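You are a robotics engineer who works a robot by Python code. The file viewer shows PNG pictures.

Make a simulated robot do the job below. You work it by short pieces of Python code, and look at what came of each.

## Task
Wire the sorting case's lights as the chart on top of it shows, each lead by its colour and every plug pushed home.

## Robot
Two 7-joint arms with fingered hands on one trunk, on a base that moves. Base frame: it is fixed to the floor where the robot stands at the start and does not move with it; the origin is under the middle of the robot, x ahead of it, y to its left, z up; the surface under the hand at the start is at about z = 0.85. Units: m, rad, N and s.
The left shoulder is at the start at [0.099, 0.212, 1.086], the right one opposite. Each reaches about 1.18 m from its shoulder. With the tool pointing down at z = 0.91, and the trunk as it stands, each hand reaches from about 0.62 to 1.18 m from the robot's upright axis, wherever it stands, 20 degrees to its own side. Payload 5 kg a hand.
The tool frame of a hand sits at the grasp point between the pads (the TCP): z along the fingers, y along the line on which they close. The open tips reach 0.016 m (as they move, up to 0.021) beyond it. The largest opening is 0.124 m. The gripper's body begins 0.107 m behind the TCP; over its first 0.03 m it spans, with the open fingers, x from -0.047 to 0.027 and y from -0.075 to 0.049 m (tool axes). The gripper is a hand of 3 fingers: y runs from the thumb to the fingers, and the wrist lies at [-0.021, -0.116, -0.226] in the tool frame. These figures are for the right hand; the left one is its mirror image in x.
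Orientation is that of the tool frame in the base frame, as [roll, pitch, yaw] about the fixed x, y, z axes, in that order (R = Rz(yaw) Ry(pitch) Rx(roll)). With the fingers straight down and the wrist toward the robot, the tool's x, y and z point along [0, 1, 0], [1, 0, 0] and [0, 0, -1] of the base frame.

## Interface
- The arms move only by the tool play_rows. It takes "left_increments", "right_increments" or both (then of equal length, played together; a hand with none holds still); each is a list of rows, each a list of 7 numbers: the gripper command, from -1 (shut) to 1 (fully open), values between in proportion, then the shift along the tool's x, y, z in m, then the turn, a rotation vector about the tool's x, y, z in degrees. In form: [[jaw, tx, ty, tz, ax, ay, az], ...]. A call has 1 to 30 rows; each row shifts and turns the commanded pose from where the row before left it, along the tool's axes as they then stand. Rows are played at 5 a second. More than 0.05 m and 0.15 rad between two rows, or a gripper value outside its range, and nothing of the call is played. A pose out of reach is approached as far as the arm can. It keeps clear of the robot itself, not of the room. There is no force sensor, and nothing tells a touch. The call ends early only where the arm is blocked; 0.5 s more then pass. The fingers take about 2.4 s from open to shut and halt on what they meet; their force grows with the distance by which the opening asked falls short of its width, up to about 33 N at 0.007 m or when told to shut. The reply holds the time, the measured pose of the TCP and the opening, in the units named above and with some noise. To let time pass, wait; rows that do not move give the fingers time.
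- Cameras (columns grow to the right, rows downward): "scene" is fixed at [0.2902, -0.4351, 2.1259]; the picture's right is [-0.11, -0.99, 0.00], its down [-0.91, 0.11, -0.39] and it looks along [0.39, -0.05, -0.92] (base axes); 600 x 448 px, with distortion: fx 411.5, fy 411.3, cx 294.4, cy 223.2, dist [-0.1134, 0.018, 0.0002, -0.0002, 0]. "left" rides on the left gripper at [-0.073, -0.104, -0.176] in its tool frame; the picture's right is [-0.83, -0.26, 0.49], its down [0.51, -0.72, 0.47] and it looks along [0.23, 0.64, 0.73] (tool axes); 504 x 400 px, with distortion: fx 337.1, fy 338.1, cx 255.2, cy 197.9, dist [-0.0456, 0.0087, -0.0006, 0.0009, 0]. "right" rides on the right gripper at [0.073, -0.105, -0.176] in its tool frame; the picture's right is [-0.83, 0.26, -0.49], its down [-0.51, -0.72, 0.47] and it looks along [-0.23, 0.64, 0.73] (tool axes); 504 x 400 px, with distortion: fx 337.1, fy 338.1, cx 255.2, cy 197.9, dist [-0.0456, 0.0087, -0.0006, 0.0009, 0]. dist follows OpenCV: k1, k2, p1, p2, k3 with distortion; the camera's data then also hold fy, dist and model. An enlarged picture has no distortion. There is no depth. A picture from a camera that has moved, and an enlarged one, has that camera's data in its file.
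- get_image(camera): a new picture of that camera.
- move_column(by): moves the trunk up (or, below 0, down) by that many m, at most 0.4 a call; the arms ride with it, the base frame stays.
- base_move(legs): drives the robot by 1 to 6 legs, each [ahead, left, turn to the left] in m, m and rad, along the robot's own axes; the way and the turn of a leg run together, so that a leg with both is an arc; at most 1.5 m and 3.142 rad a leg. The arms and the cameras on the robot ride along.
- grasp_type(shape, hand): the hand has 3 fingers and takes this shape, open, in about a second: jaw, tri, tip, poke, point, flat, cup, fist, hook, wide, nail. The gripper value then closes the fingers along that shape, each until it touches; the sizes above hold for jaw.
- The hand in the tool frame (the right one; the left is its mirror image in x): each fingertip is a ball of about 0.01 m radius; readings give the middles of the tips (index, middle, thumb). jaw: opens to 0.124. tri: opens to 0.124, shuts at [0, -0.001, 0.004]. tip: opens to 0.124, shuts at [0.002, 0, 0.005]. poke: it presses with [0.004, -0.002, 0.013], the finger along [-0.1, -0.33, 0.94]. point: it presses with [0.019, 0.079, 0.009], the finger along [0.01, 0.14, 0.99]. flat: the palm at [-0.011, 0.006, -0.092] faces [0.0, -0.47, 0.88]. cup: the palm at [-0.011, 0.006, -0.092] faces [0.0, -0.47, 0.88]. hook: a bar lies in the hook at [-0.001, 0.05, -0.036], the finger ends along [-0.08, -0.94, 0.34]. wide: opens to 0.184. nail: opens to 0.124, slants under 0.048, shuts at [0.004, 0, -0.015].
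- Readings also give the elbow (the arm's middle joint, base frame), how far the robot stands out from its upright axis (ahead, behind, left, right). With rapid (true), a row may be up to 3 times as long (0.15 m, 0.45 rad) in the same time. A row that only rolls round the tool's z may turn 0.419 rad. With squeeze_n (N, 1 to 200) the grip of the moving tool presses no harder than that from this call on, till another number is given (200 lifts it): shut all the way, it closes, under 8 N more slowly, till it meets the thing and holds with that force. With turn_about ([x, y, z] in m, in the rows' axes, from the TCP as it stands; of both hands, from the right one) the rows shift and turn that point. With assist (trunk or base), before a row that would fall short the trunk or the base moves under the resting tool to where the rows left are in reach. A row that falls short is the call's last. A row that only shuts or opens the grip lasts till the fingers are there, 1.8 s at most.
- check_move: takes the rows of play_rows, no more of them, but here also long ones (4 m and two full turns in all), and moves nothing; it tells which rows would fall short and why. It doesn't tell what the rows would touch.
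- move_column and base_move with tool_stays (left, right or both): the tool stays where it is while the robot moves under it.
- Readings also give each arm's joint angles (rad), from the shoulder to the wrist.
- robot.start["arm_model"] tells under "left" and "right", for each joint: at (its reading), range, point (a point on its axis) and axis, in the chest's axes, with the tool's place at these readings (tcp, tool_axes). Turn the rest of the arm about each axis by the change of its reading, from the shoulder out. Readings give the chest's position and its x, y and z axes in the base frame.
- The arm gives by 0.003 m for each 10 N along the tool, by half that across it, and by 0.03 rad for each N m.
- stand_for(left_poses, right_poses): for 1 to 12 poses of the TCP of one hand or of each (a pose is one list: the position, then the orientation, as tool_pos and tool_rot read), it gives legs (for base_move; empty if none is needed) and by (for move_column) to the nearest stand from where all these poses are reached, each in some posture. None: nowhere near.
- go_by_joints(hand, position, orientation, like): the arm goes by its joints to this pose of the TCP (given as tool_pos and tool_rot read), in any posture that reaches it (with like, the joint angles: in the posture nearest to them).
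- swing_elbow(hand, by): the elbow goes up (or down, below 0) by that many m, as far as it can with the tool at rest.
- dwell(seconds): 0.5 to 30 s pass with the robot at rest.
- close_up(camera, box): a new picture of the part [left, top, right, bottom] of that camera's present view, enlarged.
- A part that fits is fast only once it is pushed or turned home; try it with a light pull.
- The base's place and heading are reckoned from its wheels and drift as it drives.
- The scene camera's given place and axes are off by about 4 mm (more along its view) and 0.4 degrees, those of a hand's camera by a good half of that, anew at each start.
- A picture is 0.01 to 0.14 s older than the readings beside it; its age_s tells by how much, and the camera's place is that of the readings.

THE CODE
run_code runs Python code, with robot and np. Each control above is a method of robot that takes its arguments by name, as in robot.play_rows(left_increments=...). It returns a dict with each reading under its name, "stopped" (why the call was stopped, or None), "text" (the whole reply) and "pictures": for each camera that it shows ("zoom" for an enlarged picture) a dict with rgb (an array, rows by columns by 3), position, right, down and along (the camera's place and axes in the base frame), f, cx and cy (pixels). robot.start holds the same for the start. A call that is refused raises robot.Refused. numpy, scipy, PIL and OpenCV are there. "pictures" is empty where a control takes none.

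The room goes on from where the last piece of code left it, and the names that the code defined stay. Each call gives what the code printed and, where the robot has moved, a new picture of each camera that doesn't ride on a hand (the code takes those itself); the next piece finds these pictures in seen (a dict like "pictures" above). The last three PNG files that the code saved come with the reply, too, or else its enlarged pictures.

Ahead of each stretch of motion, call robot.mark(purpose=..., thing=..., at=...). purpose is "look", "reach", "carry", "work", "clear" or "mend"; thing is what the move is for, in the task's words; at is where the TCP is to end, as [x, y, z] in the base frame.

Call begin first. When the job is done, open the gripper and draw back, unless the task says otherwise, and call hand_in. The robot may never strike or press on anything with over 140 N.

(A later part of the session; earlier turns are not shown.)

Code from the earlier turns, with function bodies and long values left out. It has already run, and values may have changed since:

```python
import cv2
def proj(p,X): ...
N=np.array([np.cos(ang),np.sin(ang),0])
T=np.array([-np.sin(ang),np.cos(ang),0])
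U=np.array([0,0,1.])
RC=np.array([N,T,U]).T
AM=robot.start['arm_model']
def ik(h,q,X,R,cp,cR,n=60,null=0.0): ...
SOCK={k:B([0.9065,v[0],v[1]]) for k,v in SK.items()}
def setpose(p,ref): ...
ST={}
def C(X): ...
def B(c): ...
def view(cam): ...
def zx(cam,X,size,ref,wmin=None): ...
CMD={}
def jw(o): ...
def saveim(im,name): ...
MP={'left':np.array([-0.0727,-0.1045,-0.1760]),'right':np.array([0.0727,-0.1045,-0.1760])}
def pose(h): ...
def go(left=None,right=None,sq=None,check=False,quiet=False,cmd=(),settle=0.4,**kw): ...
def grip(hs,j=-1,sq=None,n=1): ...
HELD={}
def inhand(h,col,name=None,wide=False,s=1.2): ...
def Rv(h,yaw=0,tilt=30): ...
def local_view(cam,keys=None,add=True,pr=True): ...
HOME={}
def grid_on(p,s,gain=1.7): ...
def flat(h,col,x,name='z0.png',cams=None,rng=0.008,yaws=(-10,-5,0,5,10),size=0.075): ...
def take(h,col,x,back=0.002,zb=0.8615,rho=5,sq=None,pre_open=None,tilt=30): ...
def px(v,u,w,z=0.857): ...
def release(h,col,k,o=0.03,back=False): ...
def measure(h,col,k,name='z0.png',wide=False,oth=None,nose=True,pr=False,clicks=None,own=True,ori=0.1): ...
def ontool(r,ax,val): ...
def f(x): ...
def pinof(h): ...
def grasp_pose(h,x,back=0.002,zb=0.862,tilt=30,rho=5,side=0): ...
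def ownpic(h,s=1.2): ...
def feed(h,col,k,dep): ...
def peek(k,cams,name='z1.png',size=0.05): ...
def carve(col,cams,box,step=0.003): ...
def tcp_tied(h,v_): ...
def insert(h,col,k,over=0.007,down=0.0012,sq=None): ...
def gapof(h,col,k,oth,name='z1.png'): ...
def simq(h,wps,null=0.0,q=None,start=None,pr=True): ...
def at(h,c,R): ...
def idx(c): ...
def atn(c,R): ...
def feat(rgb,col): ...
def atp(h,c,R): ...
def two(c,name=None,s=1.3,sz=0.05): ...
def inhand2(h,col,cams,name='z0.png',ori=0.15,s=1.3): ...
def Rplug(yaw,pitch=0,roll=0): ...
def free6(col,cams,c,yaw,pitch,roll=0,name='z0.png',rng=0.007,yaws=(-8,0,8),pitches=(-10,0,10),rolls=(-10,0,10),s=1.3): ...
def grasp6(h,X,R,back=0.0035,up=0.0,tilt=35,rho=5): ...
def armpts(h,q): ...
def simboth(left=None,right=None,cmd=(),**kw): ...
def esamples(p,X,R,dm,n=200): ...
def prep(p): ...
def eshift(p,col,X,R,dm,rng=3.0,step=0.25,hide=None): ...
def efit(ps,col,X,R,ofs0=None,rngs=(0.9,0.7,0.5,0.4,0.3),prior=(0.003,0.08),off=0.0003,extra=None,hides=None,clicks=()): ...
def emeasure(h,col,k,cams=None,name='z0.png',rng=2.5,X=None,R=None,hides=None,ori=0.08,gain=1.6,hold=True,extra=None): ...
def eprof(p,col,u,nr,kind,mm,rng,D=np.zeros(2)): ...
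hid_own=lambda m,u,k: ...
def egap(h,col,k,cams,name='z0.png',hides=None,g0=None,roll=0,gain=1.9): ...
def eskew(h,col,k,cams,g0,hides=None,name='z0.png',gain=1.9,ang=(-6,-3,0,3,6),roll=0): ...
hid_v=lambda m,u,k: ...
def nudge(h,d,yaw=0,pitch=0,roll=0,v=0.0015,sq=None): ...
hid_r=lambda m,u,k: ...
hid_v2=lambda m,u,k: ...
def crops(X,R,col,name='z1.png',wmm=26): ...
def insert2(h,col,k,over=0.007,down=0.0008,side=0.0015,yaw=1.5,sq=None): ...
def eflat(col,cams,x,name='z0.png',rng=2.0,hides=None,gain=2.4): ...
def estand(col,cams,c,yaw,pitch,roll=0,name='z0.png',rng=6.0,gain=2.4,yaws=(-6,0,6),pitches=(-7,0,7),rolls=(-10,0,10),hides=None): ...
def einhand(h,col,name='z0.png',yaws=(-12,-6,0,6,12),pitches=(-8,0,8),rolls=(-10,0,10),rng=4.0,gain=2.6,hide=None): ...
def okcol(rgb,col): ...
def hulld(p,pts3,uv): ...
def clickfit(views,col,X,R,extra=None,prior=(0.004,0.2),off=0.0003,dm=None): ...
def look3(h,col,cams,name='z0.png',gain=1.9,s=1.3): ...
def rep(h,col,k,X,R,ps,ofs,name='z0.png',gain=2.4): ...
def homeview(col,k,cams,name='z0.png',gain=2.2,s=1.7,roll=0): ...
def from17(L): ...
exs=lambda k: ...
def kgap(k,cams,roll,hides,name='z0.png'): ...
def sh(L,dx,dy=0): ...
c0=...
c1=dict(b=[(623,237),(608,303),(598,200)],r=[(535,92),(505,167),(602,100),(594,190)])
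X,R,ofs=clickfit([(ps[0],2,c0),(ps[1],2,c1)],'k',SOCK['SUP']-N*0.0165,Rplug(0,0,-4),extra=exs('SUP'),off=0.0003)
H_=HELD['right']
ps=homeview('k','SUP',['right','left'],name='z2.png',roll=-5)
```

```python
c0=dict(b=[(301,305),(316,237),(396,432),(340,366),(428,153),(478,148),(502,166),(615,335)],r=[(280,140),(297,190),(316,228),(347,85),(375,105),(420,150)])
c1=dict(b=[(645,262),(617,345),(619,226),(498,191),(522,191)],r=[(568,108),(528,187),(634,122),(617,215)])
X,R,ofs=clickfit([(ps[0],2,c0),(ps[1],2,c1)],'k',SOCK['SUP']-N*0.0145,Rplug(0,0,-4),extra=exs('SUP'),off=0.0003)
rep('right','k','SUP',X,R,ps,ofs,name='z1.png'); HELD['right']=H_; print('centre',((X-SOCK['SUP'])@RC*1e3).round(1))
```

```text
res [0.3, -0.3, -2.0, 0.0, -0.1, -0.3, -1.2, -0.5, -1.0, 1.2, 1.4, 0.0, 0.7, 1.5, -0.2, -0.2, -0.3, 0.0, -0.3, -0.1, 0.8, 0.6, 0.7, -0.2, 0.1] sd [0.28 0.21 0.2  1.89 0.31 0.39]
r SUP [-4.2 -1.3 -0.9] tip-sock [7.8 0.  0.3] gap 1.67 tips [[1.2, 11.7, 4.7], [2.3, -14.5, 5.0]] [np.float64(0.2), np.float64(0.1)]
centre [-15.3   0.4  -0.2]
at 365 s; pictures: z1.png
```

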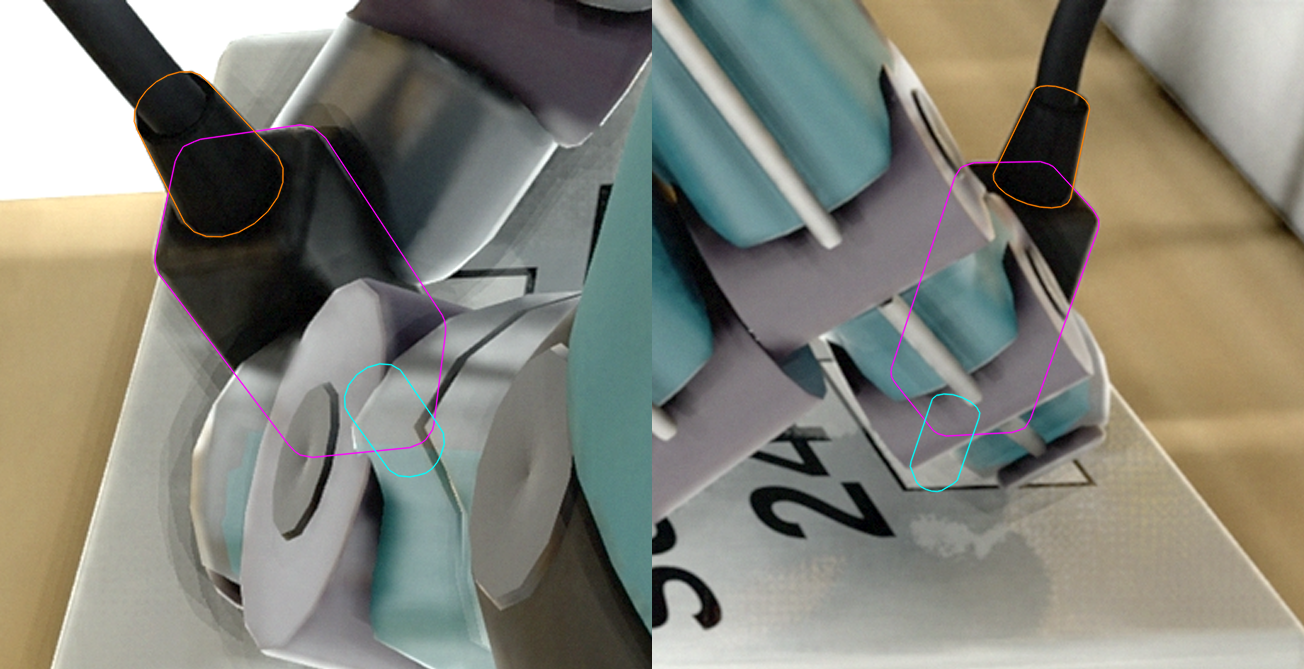

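```python
def tiedtips(h,k):
    Xt,Rt=tcp_tied(h,local_view(h,pr=False)); return (Xt+np.array(ST[h+'_fingertips'])[[0,2]]@Rt.T-SOCK[k])@RC
nudge('right',[-0.0085,0.002,0.003],v=0.004)
grip(['right'],j=jw(0.020)); t_=tiedtips('right','SUP'); print((t_*1e3).round(1).tolist())
ps=homeview('k','SUP',['right','left'],name='z2.png',roll=-5)
d=np.array([-(0.0272+0.0015+0.0105),0,-0.0005])-t_.mean(0); print(d)
nudge('right',d,v=0.008); t_=tiedtips('right','SUP'); print((t_*1e3).round(1).tolist())
ps=homeview('k','SUP',['right','left'],name='z1.png',roll=-5)
```

```text
r 3 rows; err mm [-0.7 -0.3 -1.6] deg [-0.05 -0.02 -0.14] open 0.0058 q [ 1.78  0.05 -1.66  1.39  1.26 -0.55 -0.52] elb [ 0.52 -0.34  1.31]
r open 0.0199 tips [0.0019, 0.0217, 0.0059] [0.0, -0.0215, 0.0033] dev [-0.9  0.2  0.8]
[[-14.3, 21.9, 4.5], [-15.5, -21.4, 4.4]]
[-0.0243 -0.0003 -0.005 ]
r 4 rows; err mm [-0.1 -1.2  2.1] deg [ 0.02 -0.19  0.16] open 0.0192 q [ 1.78  0.08 -1.67  1.47  1.18 -0.55 -0.43] elb [ 0.51 -0.35  1.31]
[[-38.3, 19.3, 0.9], [-39.0, -22.4, 0.6]]
at 369 s; pictures: scene, z2.png, z1.png
```

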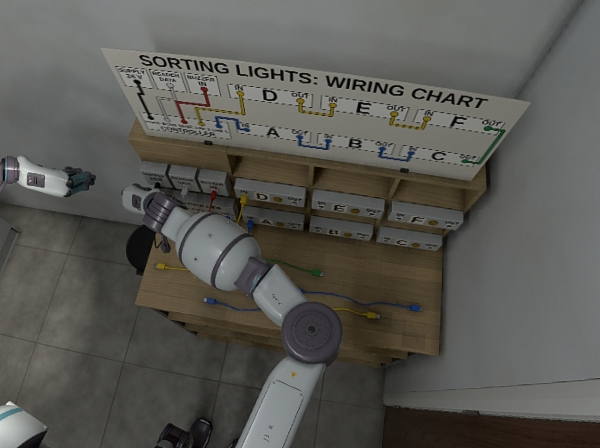

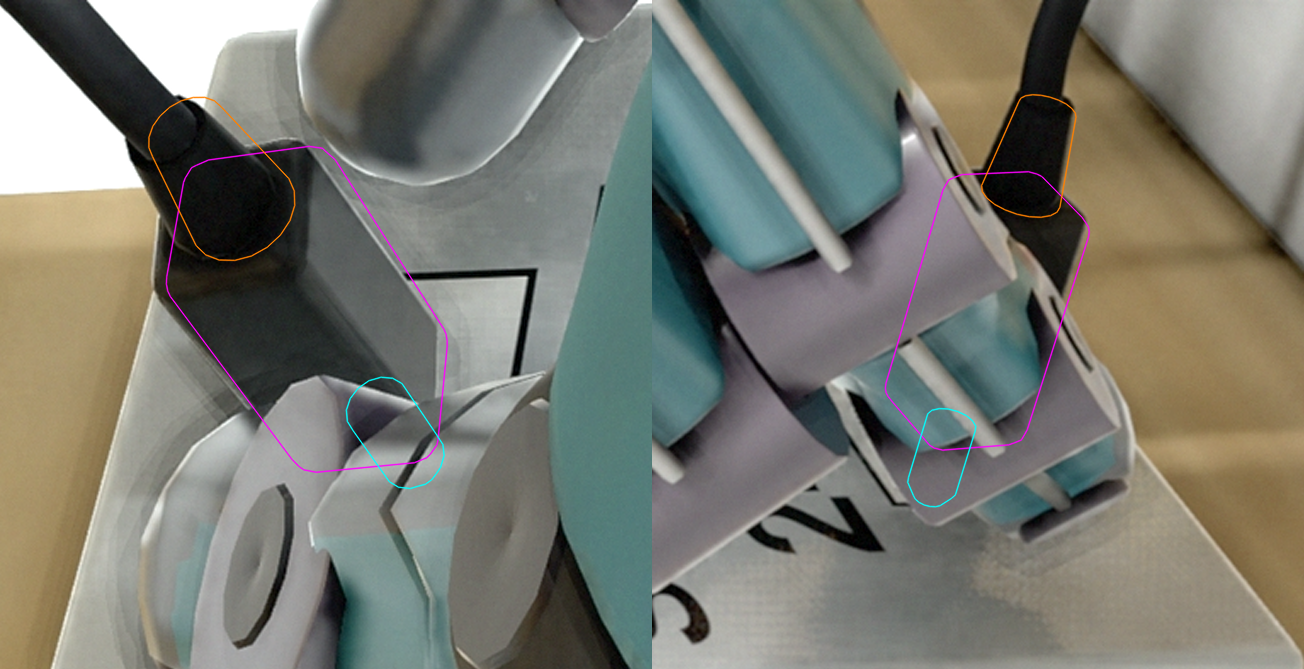

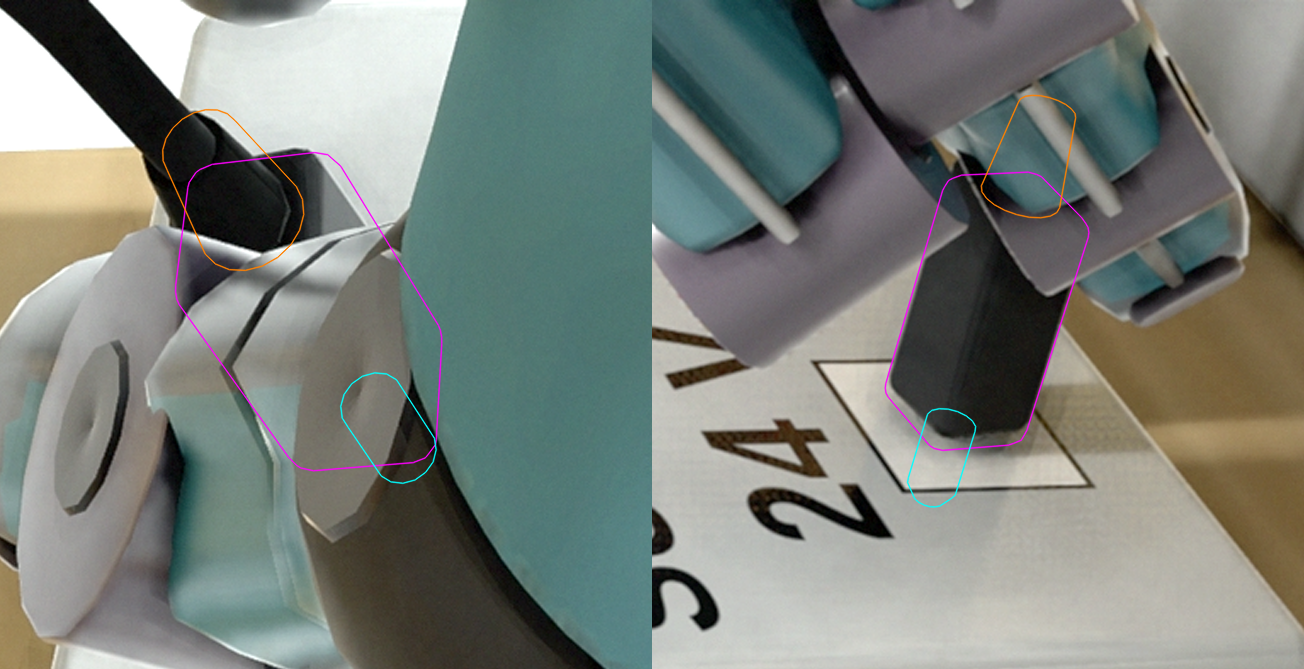

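```python
X,R=CMD['right']; X1=X+0.0012*T-0.0014*U
go(right=[(X1,R,jw(0.004))],cmd=('right',),ease=False,sq=15,settle=0.2); print(ST['right_fingertips'],(tiedtips('right','SUP')*1e3).round(1).tolist())
HOME['right']=(X1+0.002*N,R)
nudge('right',[0.0125,-0.0015,-0.002],v=0.003); print(ST['right_fingertips'],(tiedtips('right','SUP')*1e3).round(1).tolist())
ps=homeview('k','SUP',['right','left'],name='z1.png',roll=-5)
kgap('SUP',['left'],(-10,-5,0,5),[lambda m,u,k:m[:,0]<0.0],name='z0.png')
```

```text
r 2 rows; err mm [-0.3 -1.2 -0.3] deg [-0.02 -0.21  0.02] open 0.004 q [ 1.77  0.08 -1.67  1.46  1.17 -0.55 -0.43] elb [ 0.51 -0.36  1.31]
[[0.0031, 0.0111, 0.0052], [-0.0131, -0.0035, -0.0575], [-0.0004, -0.0131, 0.0039]] [[-39.2, 11.7, -3.3], [-37.9, -12.8, -2.0]]
r 5 rows; err mm [-5.3 -1.6  2.8] deg [-0.1   0.09  0.13] open 0.0 q [ 1.77  0.07 -1.67  1.44  1.21 -0.54 -0.47] elb [ 0.51 -0.35  1.31]
[[0.0036, 0.0113, 0.0064], [-0.0124, -0.0041, -0.0588], [0.0026, -0.0126, 0.0036]] [[-32.4, 10.9, -4.1], [-33.9, -13.1, -3.1]]
SUP gap mm 0.58 [-7.5 -1.3 -0.3] centre off [ 0.1 -0.4] {'n': [78], 'inl': 66, 'off': array([0., 0.])}
at 372 s; pictures: scene, z1.png, z0.png
```

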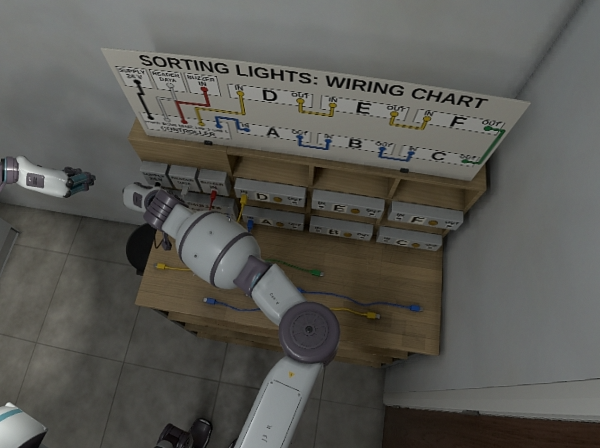

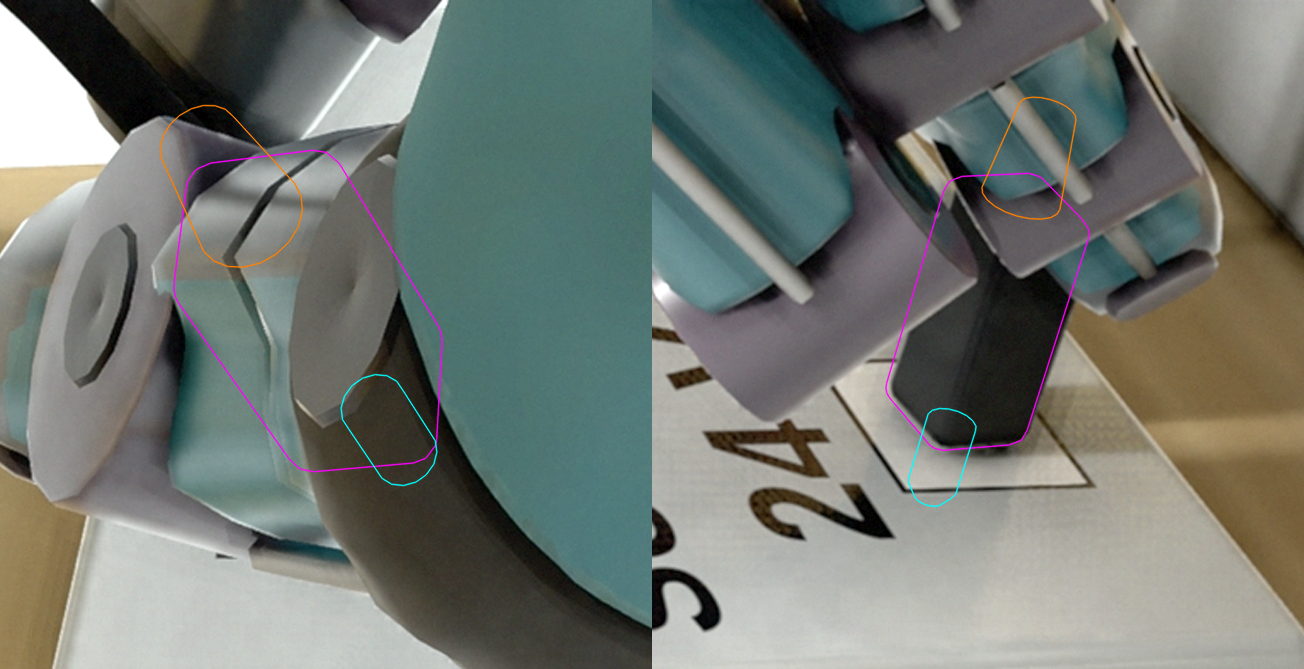

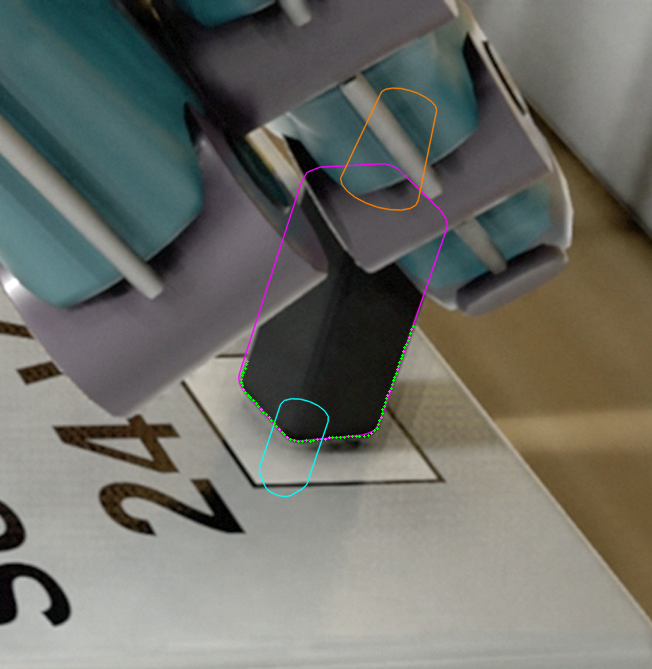

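```python
import inspect
print(C(pose('right')[0]),C(CMD['right'][0]),C(HOME['right'][0]))
kgap('SUP',['left'],(-10,-5,0),[lambda m,u,k:m[:,0]<0.0])
```

```text
[0.8737 0.1478 1.0786] [0.879  0.1494 1.0758] [0.8685 0.1509 1.0778]
SUP gap mm 0.55 [-7.4 -1.4 -0.2] centre off [ 0.  -0.4] {'n': [78], 'inl': 67, 'off': array([ 0., -0.])}
at 372 s; pictures: z0.png
```

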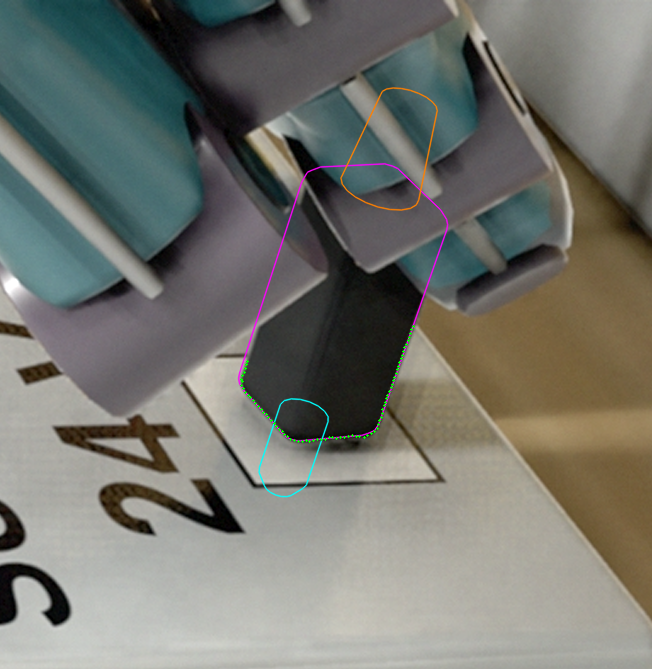

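```python
robot.mark(purpose='work',thing='black plug into SUPPLY',at=(CMD['right'][0]+0.003*N).tolist())
nudge('right',[0.0035,0,-0.001])
kgap('SUP',['left'],(-10,-5,0),[lambda m,u,k:m[:,0]<0.0])
```

```text
r 3 rows; err mm [-8.9 -1.   3.7] deg [-0.1   0.07  0.29] open 0.0 q [ 1.77  0.06 -1.67  1.43  1.22 -0.54 -0.48] elb [ 0.52 -0.35  1.31]
SUP gap mm 0.6 [-6.9 -1.6 -0.3] centre off [ 0.1 -0.5] {'n': [77], 'inl': 64, 'off': array([ 0., -0.])}
at 373 s; pictures: scene, z0.png
```

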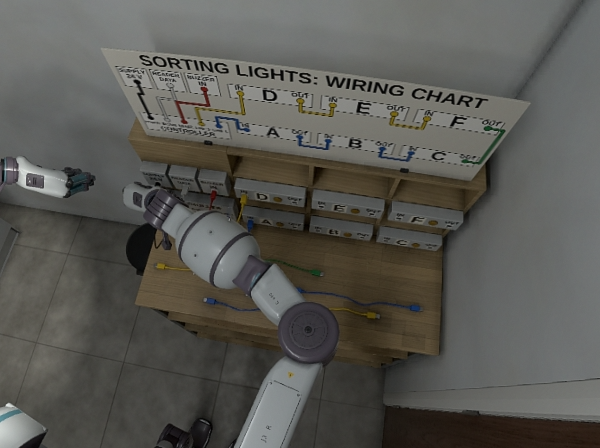

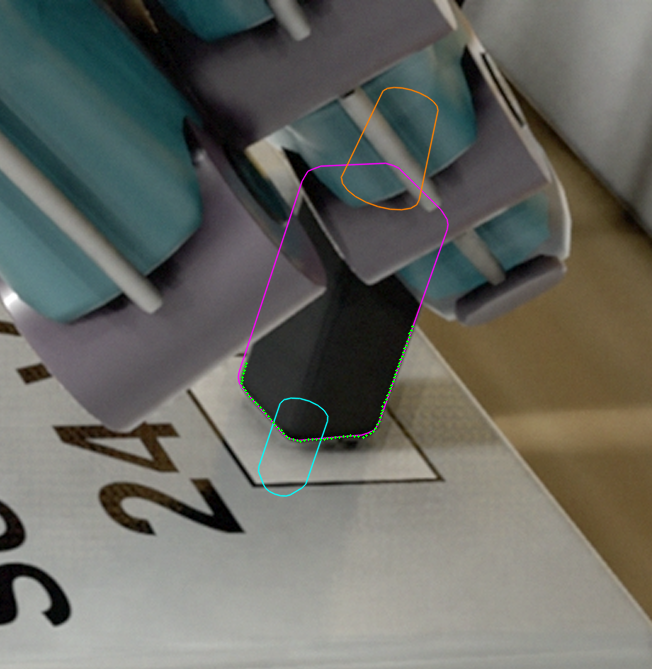

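```python
for h in('left','right'):
    print(h,ST[h+'_fingertips'],ST[h+'_opening']); X,R=pose(h); print(C(X),(RC.T@R).round(2),C(X+R@MP[h]))
print([k for k in ST])
print(robot.start['arm_model']['right'])
```

```text
left [[-0.0019, 0.0217, 0.0055], [0.0129, -0.0042, -0.0561], [0.0001, -0.0224, 0.0045]] 0.0245
[0.84   0.3048 1.1941] [[ 0.71 -0.24  0.66]
 [-0.18 -0.97 -0.17]
 [ 0.68 -0.   -0.73]] [0.6972 0.4484 1.2726]
right [[0.0036, 0.0113, 0.0064], [-0.0124, -0.0041, -0.0588], [0.0033, -0.0123, 0.0039]] 0.0
[0.8736 0.1484 1.0784] [[-0.79  0.02  0.62]
 [ 0.06  1.    0.05]
 [-0.61  0.07 -0.79]] [0.7055 0.0409 1.1643]
['stopped', 't', 'left_tool_pos', 'left_tool_rot', 'left_opening', 'left_shape', 'left_fingertips', 'left_joint angles', 'left_elbow', 'right_tool_pos', 'right_tool_rot', 'right_opening', 'right_shape', 'right_fingertips', 'right_joint angles', 'right_elbow', 'trunk travel left (down, up)', 'robot x, y, heading', 'stands out', 'chest position', 'chest axes', 'arm_model', "left joints allow a turn about the tool's z of", "right joints allow a turn about the tool's z of", 'taken']
{'at': [0.49794, 1.35263, 1.13551, 1.82771, 1.50168, -1.94098, 0.06248], 'range': [[-1.15192, 2.96706], [-0.40143, 2.56563], [-2.56563, 2.56563], [0.03491, 2.51327], [-2.86234, 2.86234], [-2.00713, 2.00713], [-3.00197, 3.00197]], 'point': [[0.02, -0.128, 0.0], [0.02, -0.2117, 0.0], [0.0348, -0.3519, -0.0273], [0.0676, -0.6858, -0.0558], [0.0598, -0.7133, 0.0872], [0.0367, -0.6958, 0.3861], [0.0894, -0.6958, 0.3701]], 'axis': [[0.0, -1.0, 0.0], [-0.8786, 0.0, -0.4776], [0.1034, -0.9763, -0.1901], [-0.9933, -0.0913, -0.0714], [-0.0769, 0.0583, 0.9953], [0.0179, -0.998, 0.0599], [0.9572, -0.0002, -0.2896]], 'slides': [False, False, False, False, False, False, False], 'tcp': [0.2633,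 -0.6745, 0.2723], 'tool_axes': [[0.0001, 1.0, -0.0001], [0.8073, -0.0001, 0.5902], [0.5902, -0.0001, -0.8073]]}
at 373 s; pictures: none, as the robot has not moved
```

```python
X,R=pose('right')
robot.mark(purpose='work',thing='black plug in SUPPLY, light pull',at=(X-0.003*N).tolist())
go(right=[(X-0.003*N-0.0003*U,R)],v=0.005,cmd=('right',),ease=False)
kgap('SUP',['left'],(-10,-5,0),[lambda m,u,k:m[:,0]<0.0])
print(C(pose('right')[0]))
```

```text
r 3 rows; err mm [-1.7 -0.8  0.1] deg [-0.21 -0.18  0.16] open 0.0 q [ 1.77  0.08 -1.67  1.45  1.2  -0.55 -0.46] elb [ 0.51 -0.35  1.31]
SUP gap mm 1.16 [ 7.3  2.8 -2.6] centre off [0.7 0.8] {'n': [88], 'inl': 61, 'off': array([ 0., -0.])}
[0.8689 0.1476 1.0782]
at 374 s; pictures: scene, z0.png
```

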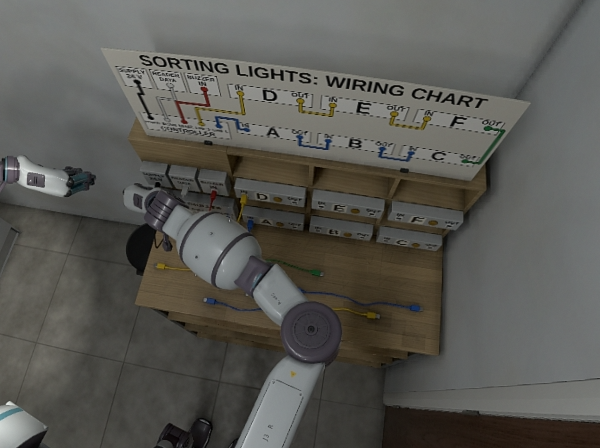

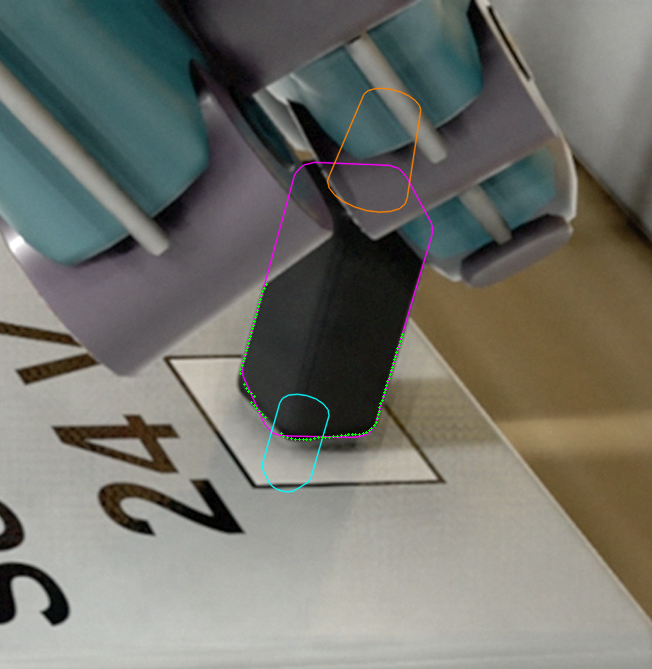

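```python
xbL=np.array([0.7105,-0.295,np.radians(90)]); xbR=np.array([0.712,-0.668,np.radians(-90)])
Xr,Rr=pose('right'); Xl,Rl=pose('left')
gR=grasp_pose('right',xbR,back=0.003,zb=0.861,tilt=33,rho=4); gL=grasp_pose('left',xbL,back=0.003,zb=0.861,tilt=33,rho=4)
Rw=[(Xr-0.05*Rr[:,2]+0.01*U,Rr),at('right',[0.78,0.0,1.17],Rv('right',-10,33)),at('right',[0.73,-0.40,1.06],Rv('right',-55,33)),(gR[0]+0.035*U,gR[1])]
q=simq('right',Rw,null=0.003)
Lw=[at('left',[0.80,0.29,1.2],Rv('left',-10,38)),at('left',[0.74,0.2,1.18],Rv('left',10,25)),at('left',[0.70,-0.05,1.10],Rv('left',45,20)),at('left',[0.70,-0.2,0.99],Rv('left',70,28)),(gL[0]+0.035*U,gL[1])]
ql=simq('left',Lw,null=0.003)
# handshake feasibility for right
cp=np.array(ST['chest position']); cR=np.array(ST['chest axes']).T; lim=np.array(AM['right']['range']); rng=np.random.default_rng(0)
def sols(h,X,R,n=25):
    lim=np.array(AM[h]['range']); out=[]
    for i in range(n):
        q0=lim[:,0]+(lim[:,1]-lim[:,0])*rng.random(7); q,e,P_,m=ik(h,q0,X,R,cp,cR,n=90,null=0.1)
        if e<1e-3 and not any(np.abs(q-o[0]).max()<0.4 for o in out): out.append((q,m,C(P_[3])))
    return sorted(out,key=lambda t:-t[1])
for nm,c,yaw,tilt in(('Cout',[0.888,-0.694,0.896],0,38),('Fout',[0.888,-0.694,1.076],0,38),('pickR',[0.72,-0.62,0.861],-40,35),('pickL',[0.71,-0.40,0.861],100,35)):
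    X,R=at('right',c,Rv('left',yaw,tilt)); print(nm,C(X+R@MP['right']).round(3))
    for q,m,e in sols('right',X,R)[:4]: print('   ',q.round(2),round(m,2),e.round(2))
```

```text
r [0.838 0.145 1.127] err 0.0000 margin 0.52 q [ 1.81  0.12 -1.61  1.57  1.17 -0.64 -0.39] elb [ 0.51 -0.37  1.33] wrist [0.71 0.02 1.31] cam [0.67 0.04 1.21]
r [0.778 0.001 1.174] err 0.0000 margin 0.67 q [ 1.88  0.39 -1.56  1.84  1.22 -0.83 -0.26] elb [ 0.45 -0.49  1.37] wrist [ 0.65 -0.09  1.37] cam [ 0.61 -0.07  1.28]
r [ 0.729 -0.398  1.064] err 0.0000 margin 0.49 q [ 1.71  0.97 -1.59  2.02  0.75 -0.96  0.23] elb [ 0.24 -0.66  1.3 ] wrist [ 0.57 -0.38  1.26] cam [ 0.55 -0.33  1.17]
r [ 0.712 -0.663  0.9  ] err 0.0000 margin 0.86 q [ 1.43  1.05 -1.55  1.66  0.39 -0.9   0.66] elb [ 0.18 -0.67  1.24] wrist [ 0.58 -0.56  1.09] cam [ 0.6  -0.51  1.  ]
l [0.797 0.29  1.204] err 0.0000 margin 0.57 q [ 1.3   1.64 -0.95  1.94  2.11 -0.86 -1.54] elb [0.31 0.64 1.36] wrist [0.7  0.43 1.39] cam [0.65 0.42 1.3 ]
l [0.738 0.199 1.184] err 0.0000 margin 0.33 q [ 1.3   1.53 -0.89  2.18  1.6  -0.94 -0.6 ] elb [0.35 0.63 1.34] wrist [0.64 0.3  1.4 ] cam [0.58 0.28 1.31]
l [ 0.699 -0.051  1.104] err 0.0000 margin 0.23 q [ 1.36  0.82 -1.08  2.28  0.72 -1.61  0.61] elb [0.57 0.41 1.2 ] wrist [ 0.58 -0.01  1.32] cam [ 0.53 -0.07  1.24]
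l [ 0.7   -0.202  0.994] err 0.0000 margin 0.03 q [ 1.35  0.34 -1.33  1.89  0.35 -1.97  0.98] elb [0.6  0.19 1.13] wrist [ 0.56 -0.24  1.2 ] cam [ 0.55 -0.3   1.12]
l [ 0.711 -0.3    0.9  ] err 0.0147 margin 0.00 q [ 1.38  0.01 -1.53  1.36  0.37 -2.01  1.3 ] elb [0.58 0.04 1.14] wrist [ 0.58 -0.41  1.09] cam [ 0.6  -0.46  1.  ]
Cout [ 0.834 -0.59   1.083]
    [ 1.1   0.62 -0.8   1.14  0.16 -1.06  2.03] 0.95 [ 0.29 -0.55  1.09]
    [ 0.93  0.13  0.16  1.14 -0.37 -1.    1.38] 0.53 [ 0.34 -0.37  0.99]
    [ 0.98 -0.04  0.45  1.14  2.61  0.92 -1.97] 0.25 [ 0.38 -0.31  1.  ]
    [ 1.84 -0.21  2.31  1.14  2.53  0.15  2.61] 0.19 [ 0.53 -0.28  1.32]
Fout [ 0.834 -0.59   1.263]
    [ 1.34  0.75 -0.93  1.32  0.38 -1.27  1.99] 0.73 [ 0.29 -0.61  1.18]
    [ 1.12  0.52 -0.41  1.32  0.08 -1.34  1.68] 0.66 [ 0.32 -0.53  1.09]
    [ 1.72  0.83 -1.59  1.32 -2.49  1.12 -0.87] 0.37 [ 0.29 -0.63  1.3 ]
    [ 1.14 -0.09  0.48  1.32  2.58  1.18 -2.13] 0.28 [ 0.43 -0.3   1.06]
pickR [ 0.753 -0.512  1.051]
    [ 0.71 -0.11  0.2   1.48 -0.95 -1.48  1.9 ] 0.29 [ 0.3  -0.24  0.93]
    [ 0.76  0.37 -0.39  1.48 -0.37 -1.81  2.31] 0.2 [ 0.24 -0.44  0.96]
    [ 0.74 -0.21  0.32  1.48  2.08  1.39 -1.3 ] 0.19 [ 0.31 -0.2   0.94]
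pickL [ 0.615 -0.461  1.051]
    [ 0.9   0.81 -0.79  1.46  1.64 -0.91 -0.07] 1.05 [ 0.18 -0.6   1.08]
    [ 0.72  0.57 -0.33  1.46  1.34 -1.21 -0.1 ] 0.8 [ 0.18 -0.52  0.99]
    [ 1.68  0.9  -2.02  1.46 -0.53  0.43  2.61] 0.4 [ 0.26 -0.65  1.28]
    [-1.11  2.49  0.45  1.46  0.7   0.46  1.7 ] 0.04 [ 0.35 -0.59  1.39]
at 374 s; pictures: none, as the robot has not moved
```

```python
print('chest',C(cp),(RC.T@cR).round(2),ST['robot x, y, heading'],ST['trunk travel left (down, up)'],ST['stands out'])
for nm,c,yaw,tilt in(('b2L',[0.7105,-0.298,0.861],90,33),('b2L t25',[0.7105,-0.298,0.861],90,25),('b2L y60',[0.7105,-0.298,0.861],60,33),('b2L y45',[0.7105,-0.298,0.861],45,33),('y3L',[0.674,-0.165,0.861],90,33),('b3L',[0.632,-0.038,0.861],87,33),('Bout',[0.888,-0.474,0.896],0,35),('Eout',[0.888,-0.474,1.076],0,35),('Aout',[0.888,-0.255,0.896],0,45)):
    X,R=at('left',c,Rv('left',yaw,tilt)); print(nm)
    for q,m,e in sols('left',X,R,n=30)[:4]: print('   ',q.round(2),round(m,2),e.round(2))
```

```text
chest [ 0.094  -0.0118  1.3475] [[ 0.93  0.28  0.25]
 [-0.27  0.96 -0.07]
 [-0.26  0.    0.97]] [0.0724, -0.0335, -0.551] [-0.525, 0.038] [0.739, 0.26, 0.783, 0.291]
b2L
    [ 1.77 -0.11 -2.13  1.29 -2.06  1.64 -1.51] 0.29 [ 0.6  -0.03  1.29]
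    [ 0.81 -0.28 -0.69  1.29 -0.72 -1.85  0.59] 0.13 [ 0.38 -0.03  0.97]
    [ 1.32 -0.   -1.48  1.29  0.34 -1.97  1.24] 0.03 [0.56 0.03 1.11]
    [ 0.99 -0.12 -1.    1.29 -0.31 -1.98  0.83] 0.03 [0.46 0.01 1.  ]
b2L t25
    [ 1.79 -0.04 -2.11  1.39 -2.1   1.56 -1.41] 0.36 [0.61 0.01 1.3 ]
    [ 1.45  0.07 -1.64  1.39  0.56 -1.84  1.46] 0.16 [0.6  0.06 1.16]
    [ 0.77 -0.24 -0.67  1.39 -0.64 -1.81  0.64] 0.16 [ 0.37 -0.01  0.96]
    [ 0.71 -0.33 -0.55  1.39  2.35  1.74 -2.59] 0.07 [ 0.33 -0.04  0.95]
b2L y60
    [ 1.79  0.03 -2.13  1.56 -2.39  1.45 -1.74] 0.43 [0.63 0.04 1.3 ]
    [ 0.76 -0.08 -0.83  1.56 -0.46 -1.63  0.29] 0.32 [0.39 0.06 0.94]
    [ 1.1   0.12 -1.28  1.56 -0.01 -1.73  0.71] 0.28 [0.53 0.11 1.03]
    [ 0.75 -0.08 -0.82  1.56  2.67  1.63 -2.86] 0.14 [0.39 0.05 0.93]
b2L y45
    [ 1.14  0.22 -1.35  1.67  0.07 -1.55  0.6 ] 0.45 [0.55 0.15 1.05]
    [ 0.75  0.02 -0.86  1.67 -0.31 -1.5   0.13] 0.42 [0.4  0.1  0.93]
    [ 1.81  0.1  -2.15  1.67 -2.53  1.3  -1.86] 0.33 [0.64 0.07 1.31]
y3L
    [ 1.85  0.11 -2.21  1.7  -2.09  1.66 -1.31] 0.35 [0.64 0.07 1.33]
    [ 0.52 -0.21 -0.53  1.7  -0.9  -1.79  0.33] 0.19 [0.28 0.03 0.9 ]
    [ 0.54 -0.18 -0.56  1.7   2.27  1.82 -2.79] 0.18 [0.29 0.04 0.9 ]
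    [ 1.6   0.24 -1.89  1.7   0.76 -1.9   1.64] 0.11 [0.63 0.14 1.22]
b3L
    [ 0.3  -0.12 -0.42  2.03 -0.89 -1.7   0.13] 0.28 [0.2  0.1  0.87]
    [ 1.89  0.32 -2.3   2.03 -2.24  1.69 -1.21] 0.27 [0.65 0.18 1.34]
    [ 1.57  0.5  -1.94  2.03  0.63 -1.94  1.67] 0.07 [0.63 0.26 1.22]
Bout
    [ 1.25 -0.04 -1.02  0.97  0.59 -0.79 -0.61] 0.36 [0.55 0.02 1.1 ]
    [ 1.28 -0.03 -1.08  0.97 -2.52  0.77  2.57] 0.34 [0.56 0.03 1.1 ]
    [ 1.83 -0.09 -2.27  0.97 -2.03  0.28 -2.93] 0.07 [ 0.61 -0.01  1.32]
Eout
    [ 1.6   0.07 -1.32  1.13  0.9  -0.89 -0.37] 0.48 [0.62 0.06 1.24]
    [ 1.49  0.03 -1.12  1.13 -2.37  0.98  2.67] 0.33 [0.61 0.04 1.2 ]
Aout
    [ 1.3   0.51 -1.38  1.55  0.46 -0.68 -0.21] 0.91 [0.59 0.27 1.13]
    [ 0.86  0.25 -0.67  1.55  0.42 -0.91 -0.87] 0.65 [0.47 0.2  0.97]
    [ 0.83  0.21 -0.6   1.55 -2.73  0.94  2.21] 0.13 [0.46 0.18 0.96]
    [ 1.7   0.47 -1.97  1.55 -2.84  0.53 -2.72] 0.03 [0.64 0.24 1.27]
at 374 s; pictures: none, as the robot has not moved
```

```python
Xr,Rr=pose('right')
Rw=[(Xr-0.05*Rr[:,2]+0.01*U,Rr),at('right',[0.80,0.0,1.17],Rv('right',-10,35)),at('right',[0.76,-0.42,1.05],Rv('right',-60,33)),(gR[0]+0.03*U,gR[1],jw(0.03))]
Lw=[at('left',[0.835,0.305,1.19],Rv('left',-12,42)),at('left',[0.80,0.29,1.2],Rv('left',-5,35)),at('left',[0.75,0.10,1.18],Rv('left',20,22)),at('left',[0.72,-0.14,1.06],Rv('left',50,22))+(jw(0.03),)]
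q=simboth(Lw,Rw,v=0.045)
go(left=Lw,right=Rw,v=0.045,check=True)
print(q)
# whole left path on to the plug
go(left=Lw+[(gL[0]+0.03*U,gL[1]),gL],v=0.045,check=True)
```

```text
1: gap 0.073(9,8) wall 0.338 chord 0.197 marg 0.66 0.48 q6 -0.86 -0.56
3: gap 0.062(9,8) wall 0.319 chord 0.179 marg 0.66 0.52 q6 -0.84 -0.64
5: gap 0.112(9,9) wall 0.264 chord 0.233 marg 0.60 0.65 q6 -0.86 -0.75
7: gap 0.181(9,9) wall 0.202 chord 0.305 marg 0.55 0.69 q6 -0.87 -0.81
9: gap 0.229(9,8) wall 0.155 chord 0.358 marg 0.49 0.60 q6 -0.87 -0.87
11: gap 0.269(9,8) wall 0.116 chord 0.404 marg 0.43 0.55 q6 -0.89 -0.91
13: gap 0.306(9,8) wall 0.084 chord 0.443 marg 0.38 0.53 q6 -0.95 -0.94
15: gap 0.338(9,8) wall 0.061 chord 0.478 marg 0.34 0.54 q6 -1.04 -0.97
17: gap 0.368(9,8) wall 0.045 chord 0.508 marg 0.31 0.57 q6 -1.14 -0.98
19: gap 0.370(9,12) wall 0.033 chord 0.528 marg 0.27 0.61 q6 -1.27 -0.97
21: gap 0.357(9,12) wall 0.026 chord 0.532 marg 0.26 0.68 q6 -1.42 -0.95
23: gap 0.335(8,12) wall 0.023 chord 0.526 marg 0.31 0.76 q6 -1.58 -0.92
25: gap 0.314(8,12) wall 0.024 chord 0.516 marg 0.33 0.85 q6 -1.68 -0.90
26: gap 0.312(8,12) wall 0.025 chord 0.515 marg 0.32 0.86 q6 -1.69 -0.89
26 rows: every row is in reach
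left fingertips at the last pose, as now bent (base frame): [[0.667, -0.346, 1.06], [0.644, -0.329, 1.123], [0.642, -0.308, 1.061]]
right fingertips at the last pose, as now bent (base frame): [[0.522, -0.832, 0.889], [0.51, -0.805, 0.951], [0.499, -0.827, 0.891]]
{'left': array([ 1.3829,  0.5973, -1.2006,  2.1042,  0.5594, -1.6874,  0.7056]), 'right': array([ 1.4133,  1.0485, -1.5423,  1.6506,  0.3772, -0.8928,  0.6653])}
24 rows: left hand would fall short: row 8, 9, 10, 11, 12, 13, 14, 15, 16, 17, 18, 19, 20, 21, 22, 23, 24 (row 8: the arm would meet the other arm; short by 0.029 m and 0.07 rad; another posture of the arm reaches the last pose; with assist the robot looks for a place from which the rows are in reach)
left fingertips at the last pose, as now bent (base frame): [[0.626, -0.484, 0.861], [0.592, -0.496, 0.92], [0.583, -0.471, 0.86]]
at 374 s; pictures: scene
```

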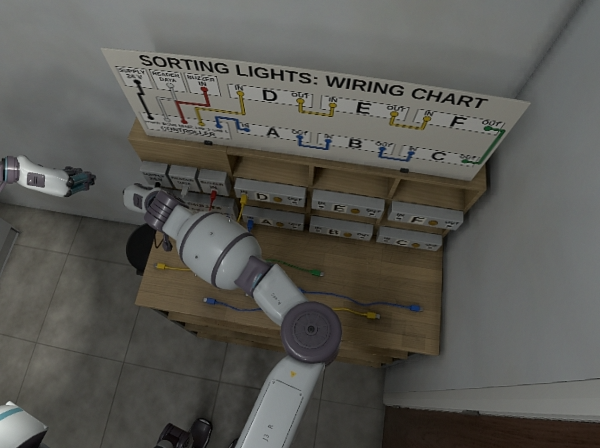

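```python
rs=view('scene')
z=robot.close_up(camera='scene',box=[330,246,600,448])['pictures']['zoom']
im=np.clip(z['rgb'].astype(float)*2.2,0,255).astype(np.uint8); z=setpose(z,rs)
for n_ in(0.0,0.1,0.2,0.3,0.4,0.5,0.6):
    for z_ in(0.0,1.25):
        u,v=proj(z,B([n_,-0.765,z_])); cv2.circle(im,(int(u),int(v)),3,(255,0,0) if z_==0 else (0,255,0),-1); cv2.putText(im,str(n_),(int(u)+4,int(v)),0,0.4,(255,255,0),1)
saveim(cv2.resize(im,None,fx=1.6,fy=1.6),'z0.png')
```

```text
at 374 s; pictures: z0.png
```

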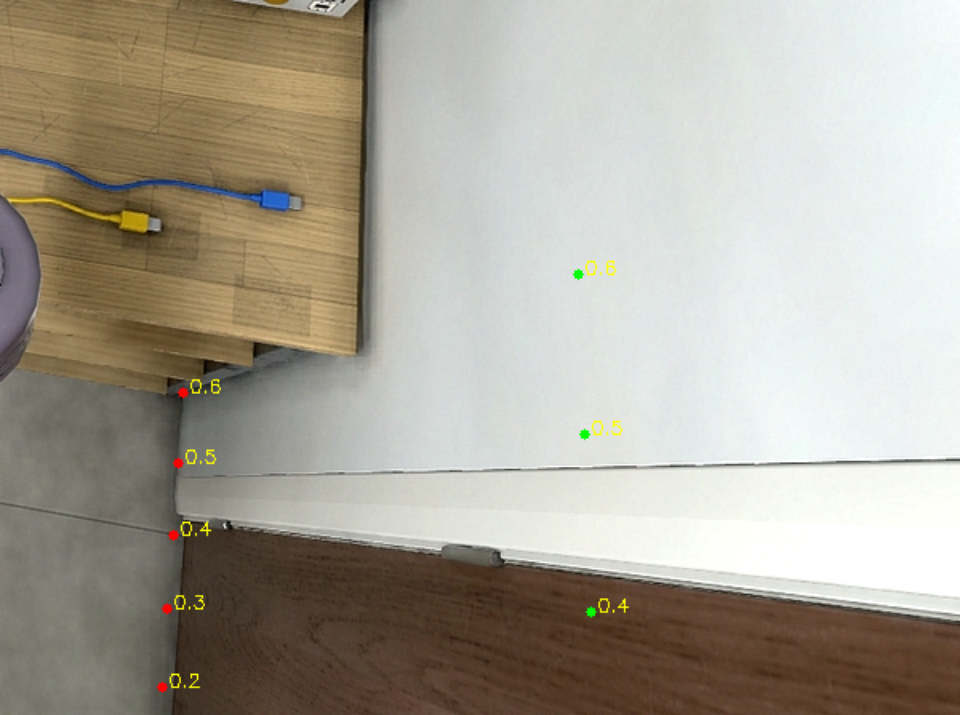

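```python
HOME['right']=pose('right')
release('right','k','SUP',o=0.024)
g=kgap('SUP',['left'],(-12,-8,-4),[lambda m,u,k:m[:,0]<0.0],name='z1.png')
robot.mark(purpose='reach',thing='blue lead for B OUT to C IN',at=Rw[-1][0].tolist())
go(left=Lw,right=Rw,v=0.045)
xbR=flat('right','b',xbR)
```

```text
SUP gap mm 0.74 [-4.2  1.8  0.4] centre off [-0.2  0.6] {'n': [82], 'inl': 59, 'off': array([-0., -0.])}
l 26 rows; err mm [-1.  -0.5  1.2] deg [ 0.06 -0.05 -0.06] open 0.0289 q [ 1.42  0.61 -1.24  2.11  0.58 -1.68  0.73] elb [0.61 0.32 1.19]
r 26 rows; err mm [0.6 0.4 1.4] deg [-0.1   0.12  0.3 ] open 0.0305 q [ 1.52  1.05 -1.68  1.66  0.38 -0.87  0.72] elb [ 0.19 -0.67  1.25]
flat b [ 0.7117 -0.6664] -88.9 118 1.0
at 380 s; pictures: scene, z1.png, z0.png
```

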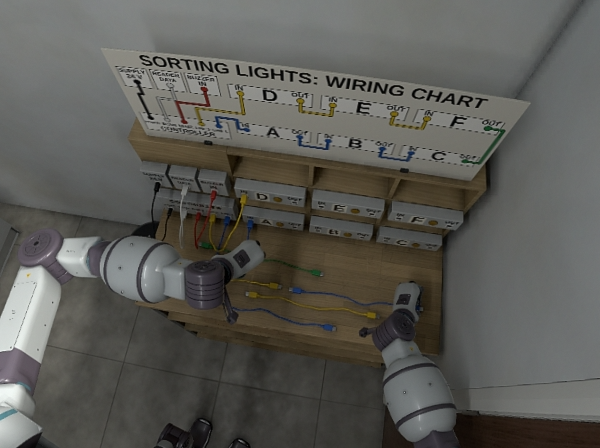

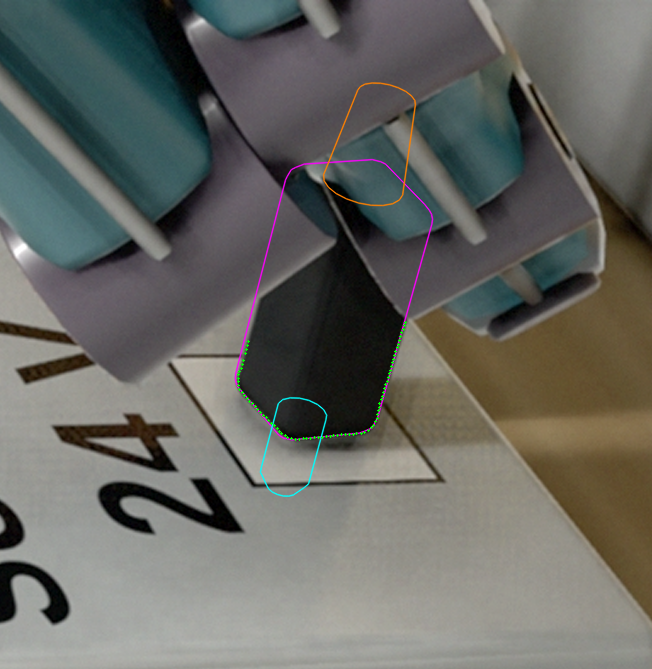

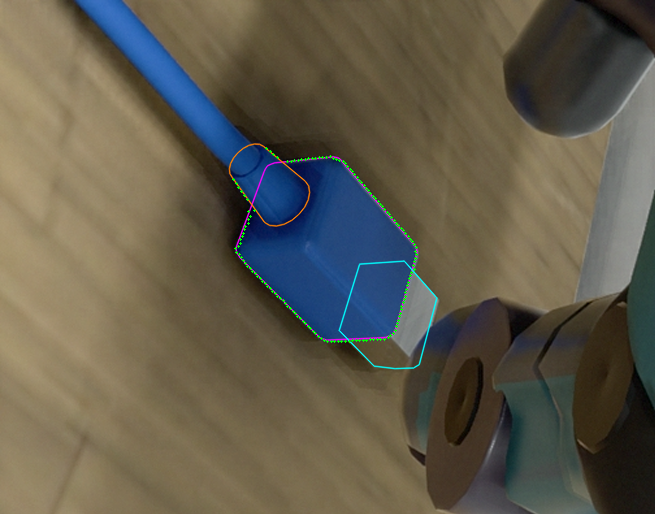

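```python
robot.mark(purpose='reach',thing='blue lead, right plug',at=grasp_pose('right',xbR,back=0.003,zb=0.861,tilt=33,rho=4)[0].tolist())
take('right','b',xbR,back=0.003,zb=0.861,rho=4,sq=19,pre_open=0.025,tilt=33)
grip(['right'],sq=19)
X,R,p,im=inhand('right','b',name='z0.png')
rs=view('scene'); p=zx('scene',B([0.85,0.03,0.98]),0.36,rs); saveim(cv2.resize(np.clip(p['rgb']*1.7,0,255).astype(np.uint8),None,fx=1.7,fy=1.7),'z1.png')
```

```text
r 4 rows; err mm [1.6 2.  1.2] deg [-0.04  0.16 -0.32] open 0.0246 q [ 1.47  1.03 -1.67  1.62  0.34 -0.84  0.75] elb [ 0.19 -0.67  1.24]
[[0.7355, -0.6595, 0.8626], [0.6925, -0.6617, 0.8634]]
r open 0.0119 tips [0.0038, 0.0154, 0.0043] [-0.002, -0.0151, 0.0027] dev [ 0.1 -0.7  1.2]
[[0.7277, -0.6606, 0.8614], [0.697, -0.665, 0.8638]]
r open 0.0119 tips [0.0038, 0.0154, 0.0043] [-0.002, -0.0151, 0.0027] dev [ 0.1 -0.9  1.3]
r plug [ 0.7122 -0.6672  0.8581] [ -5.2  -0.9 -87. ] tips in plug [[-5.6, 15.4, 4.9], [-2.8, -15.6, 4.3]] {'n': 53, 'med': 0.032, 'sd': array([0.19, 0.17, 0.13, 0.41, 0.69, 0.81])}
at 384 s; pictures: scene, z0.png, z1.png
```

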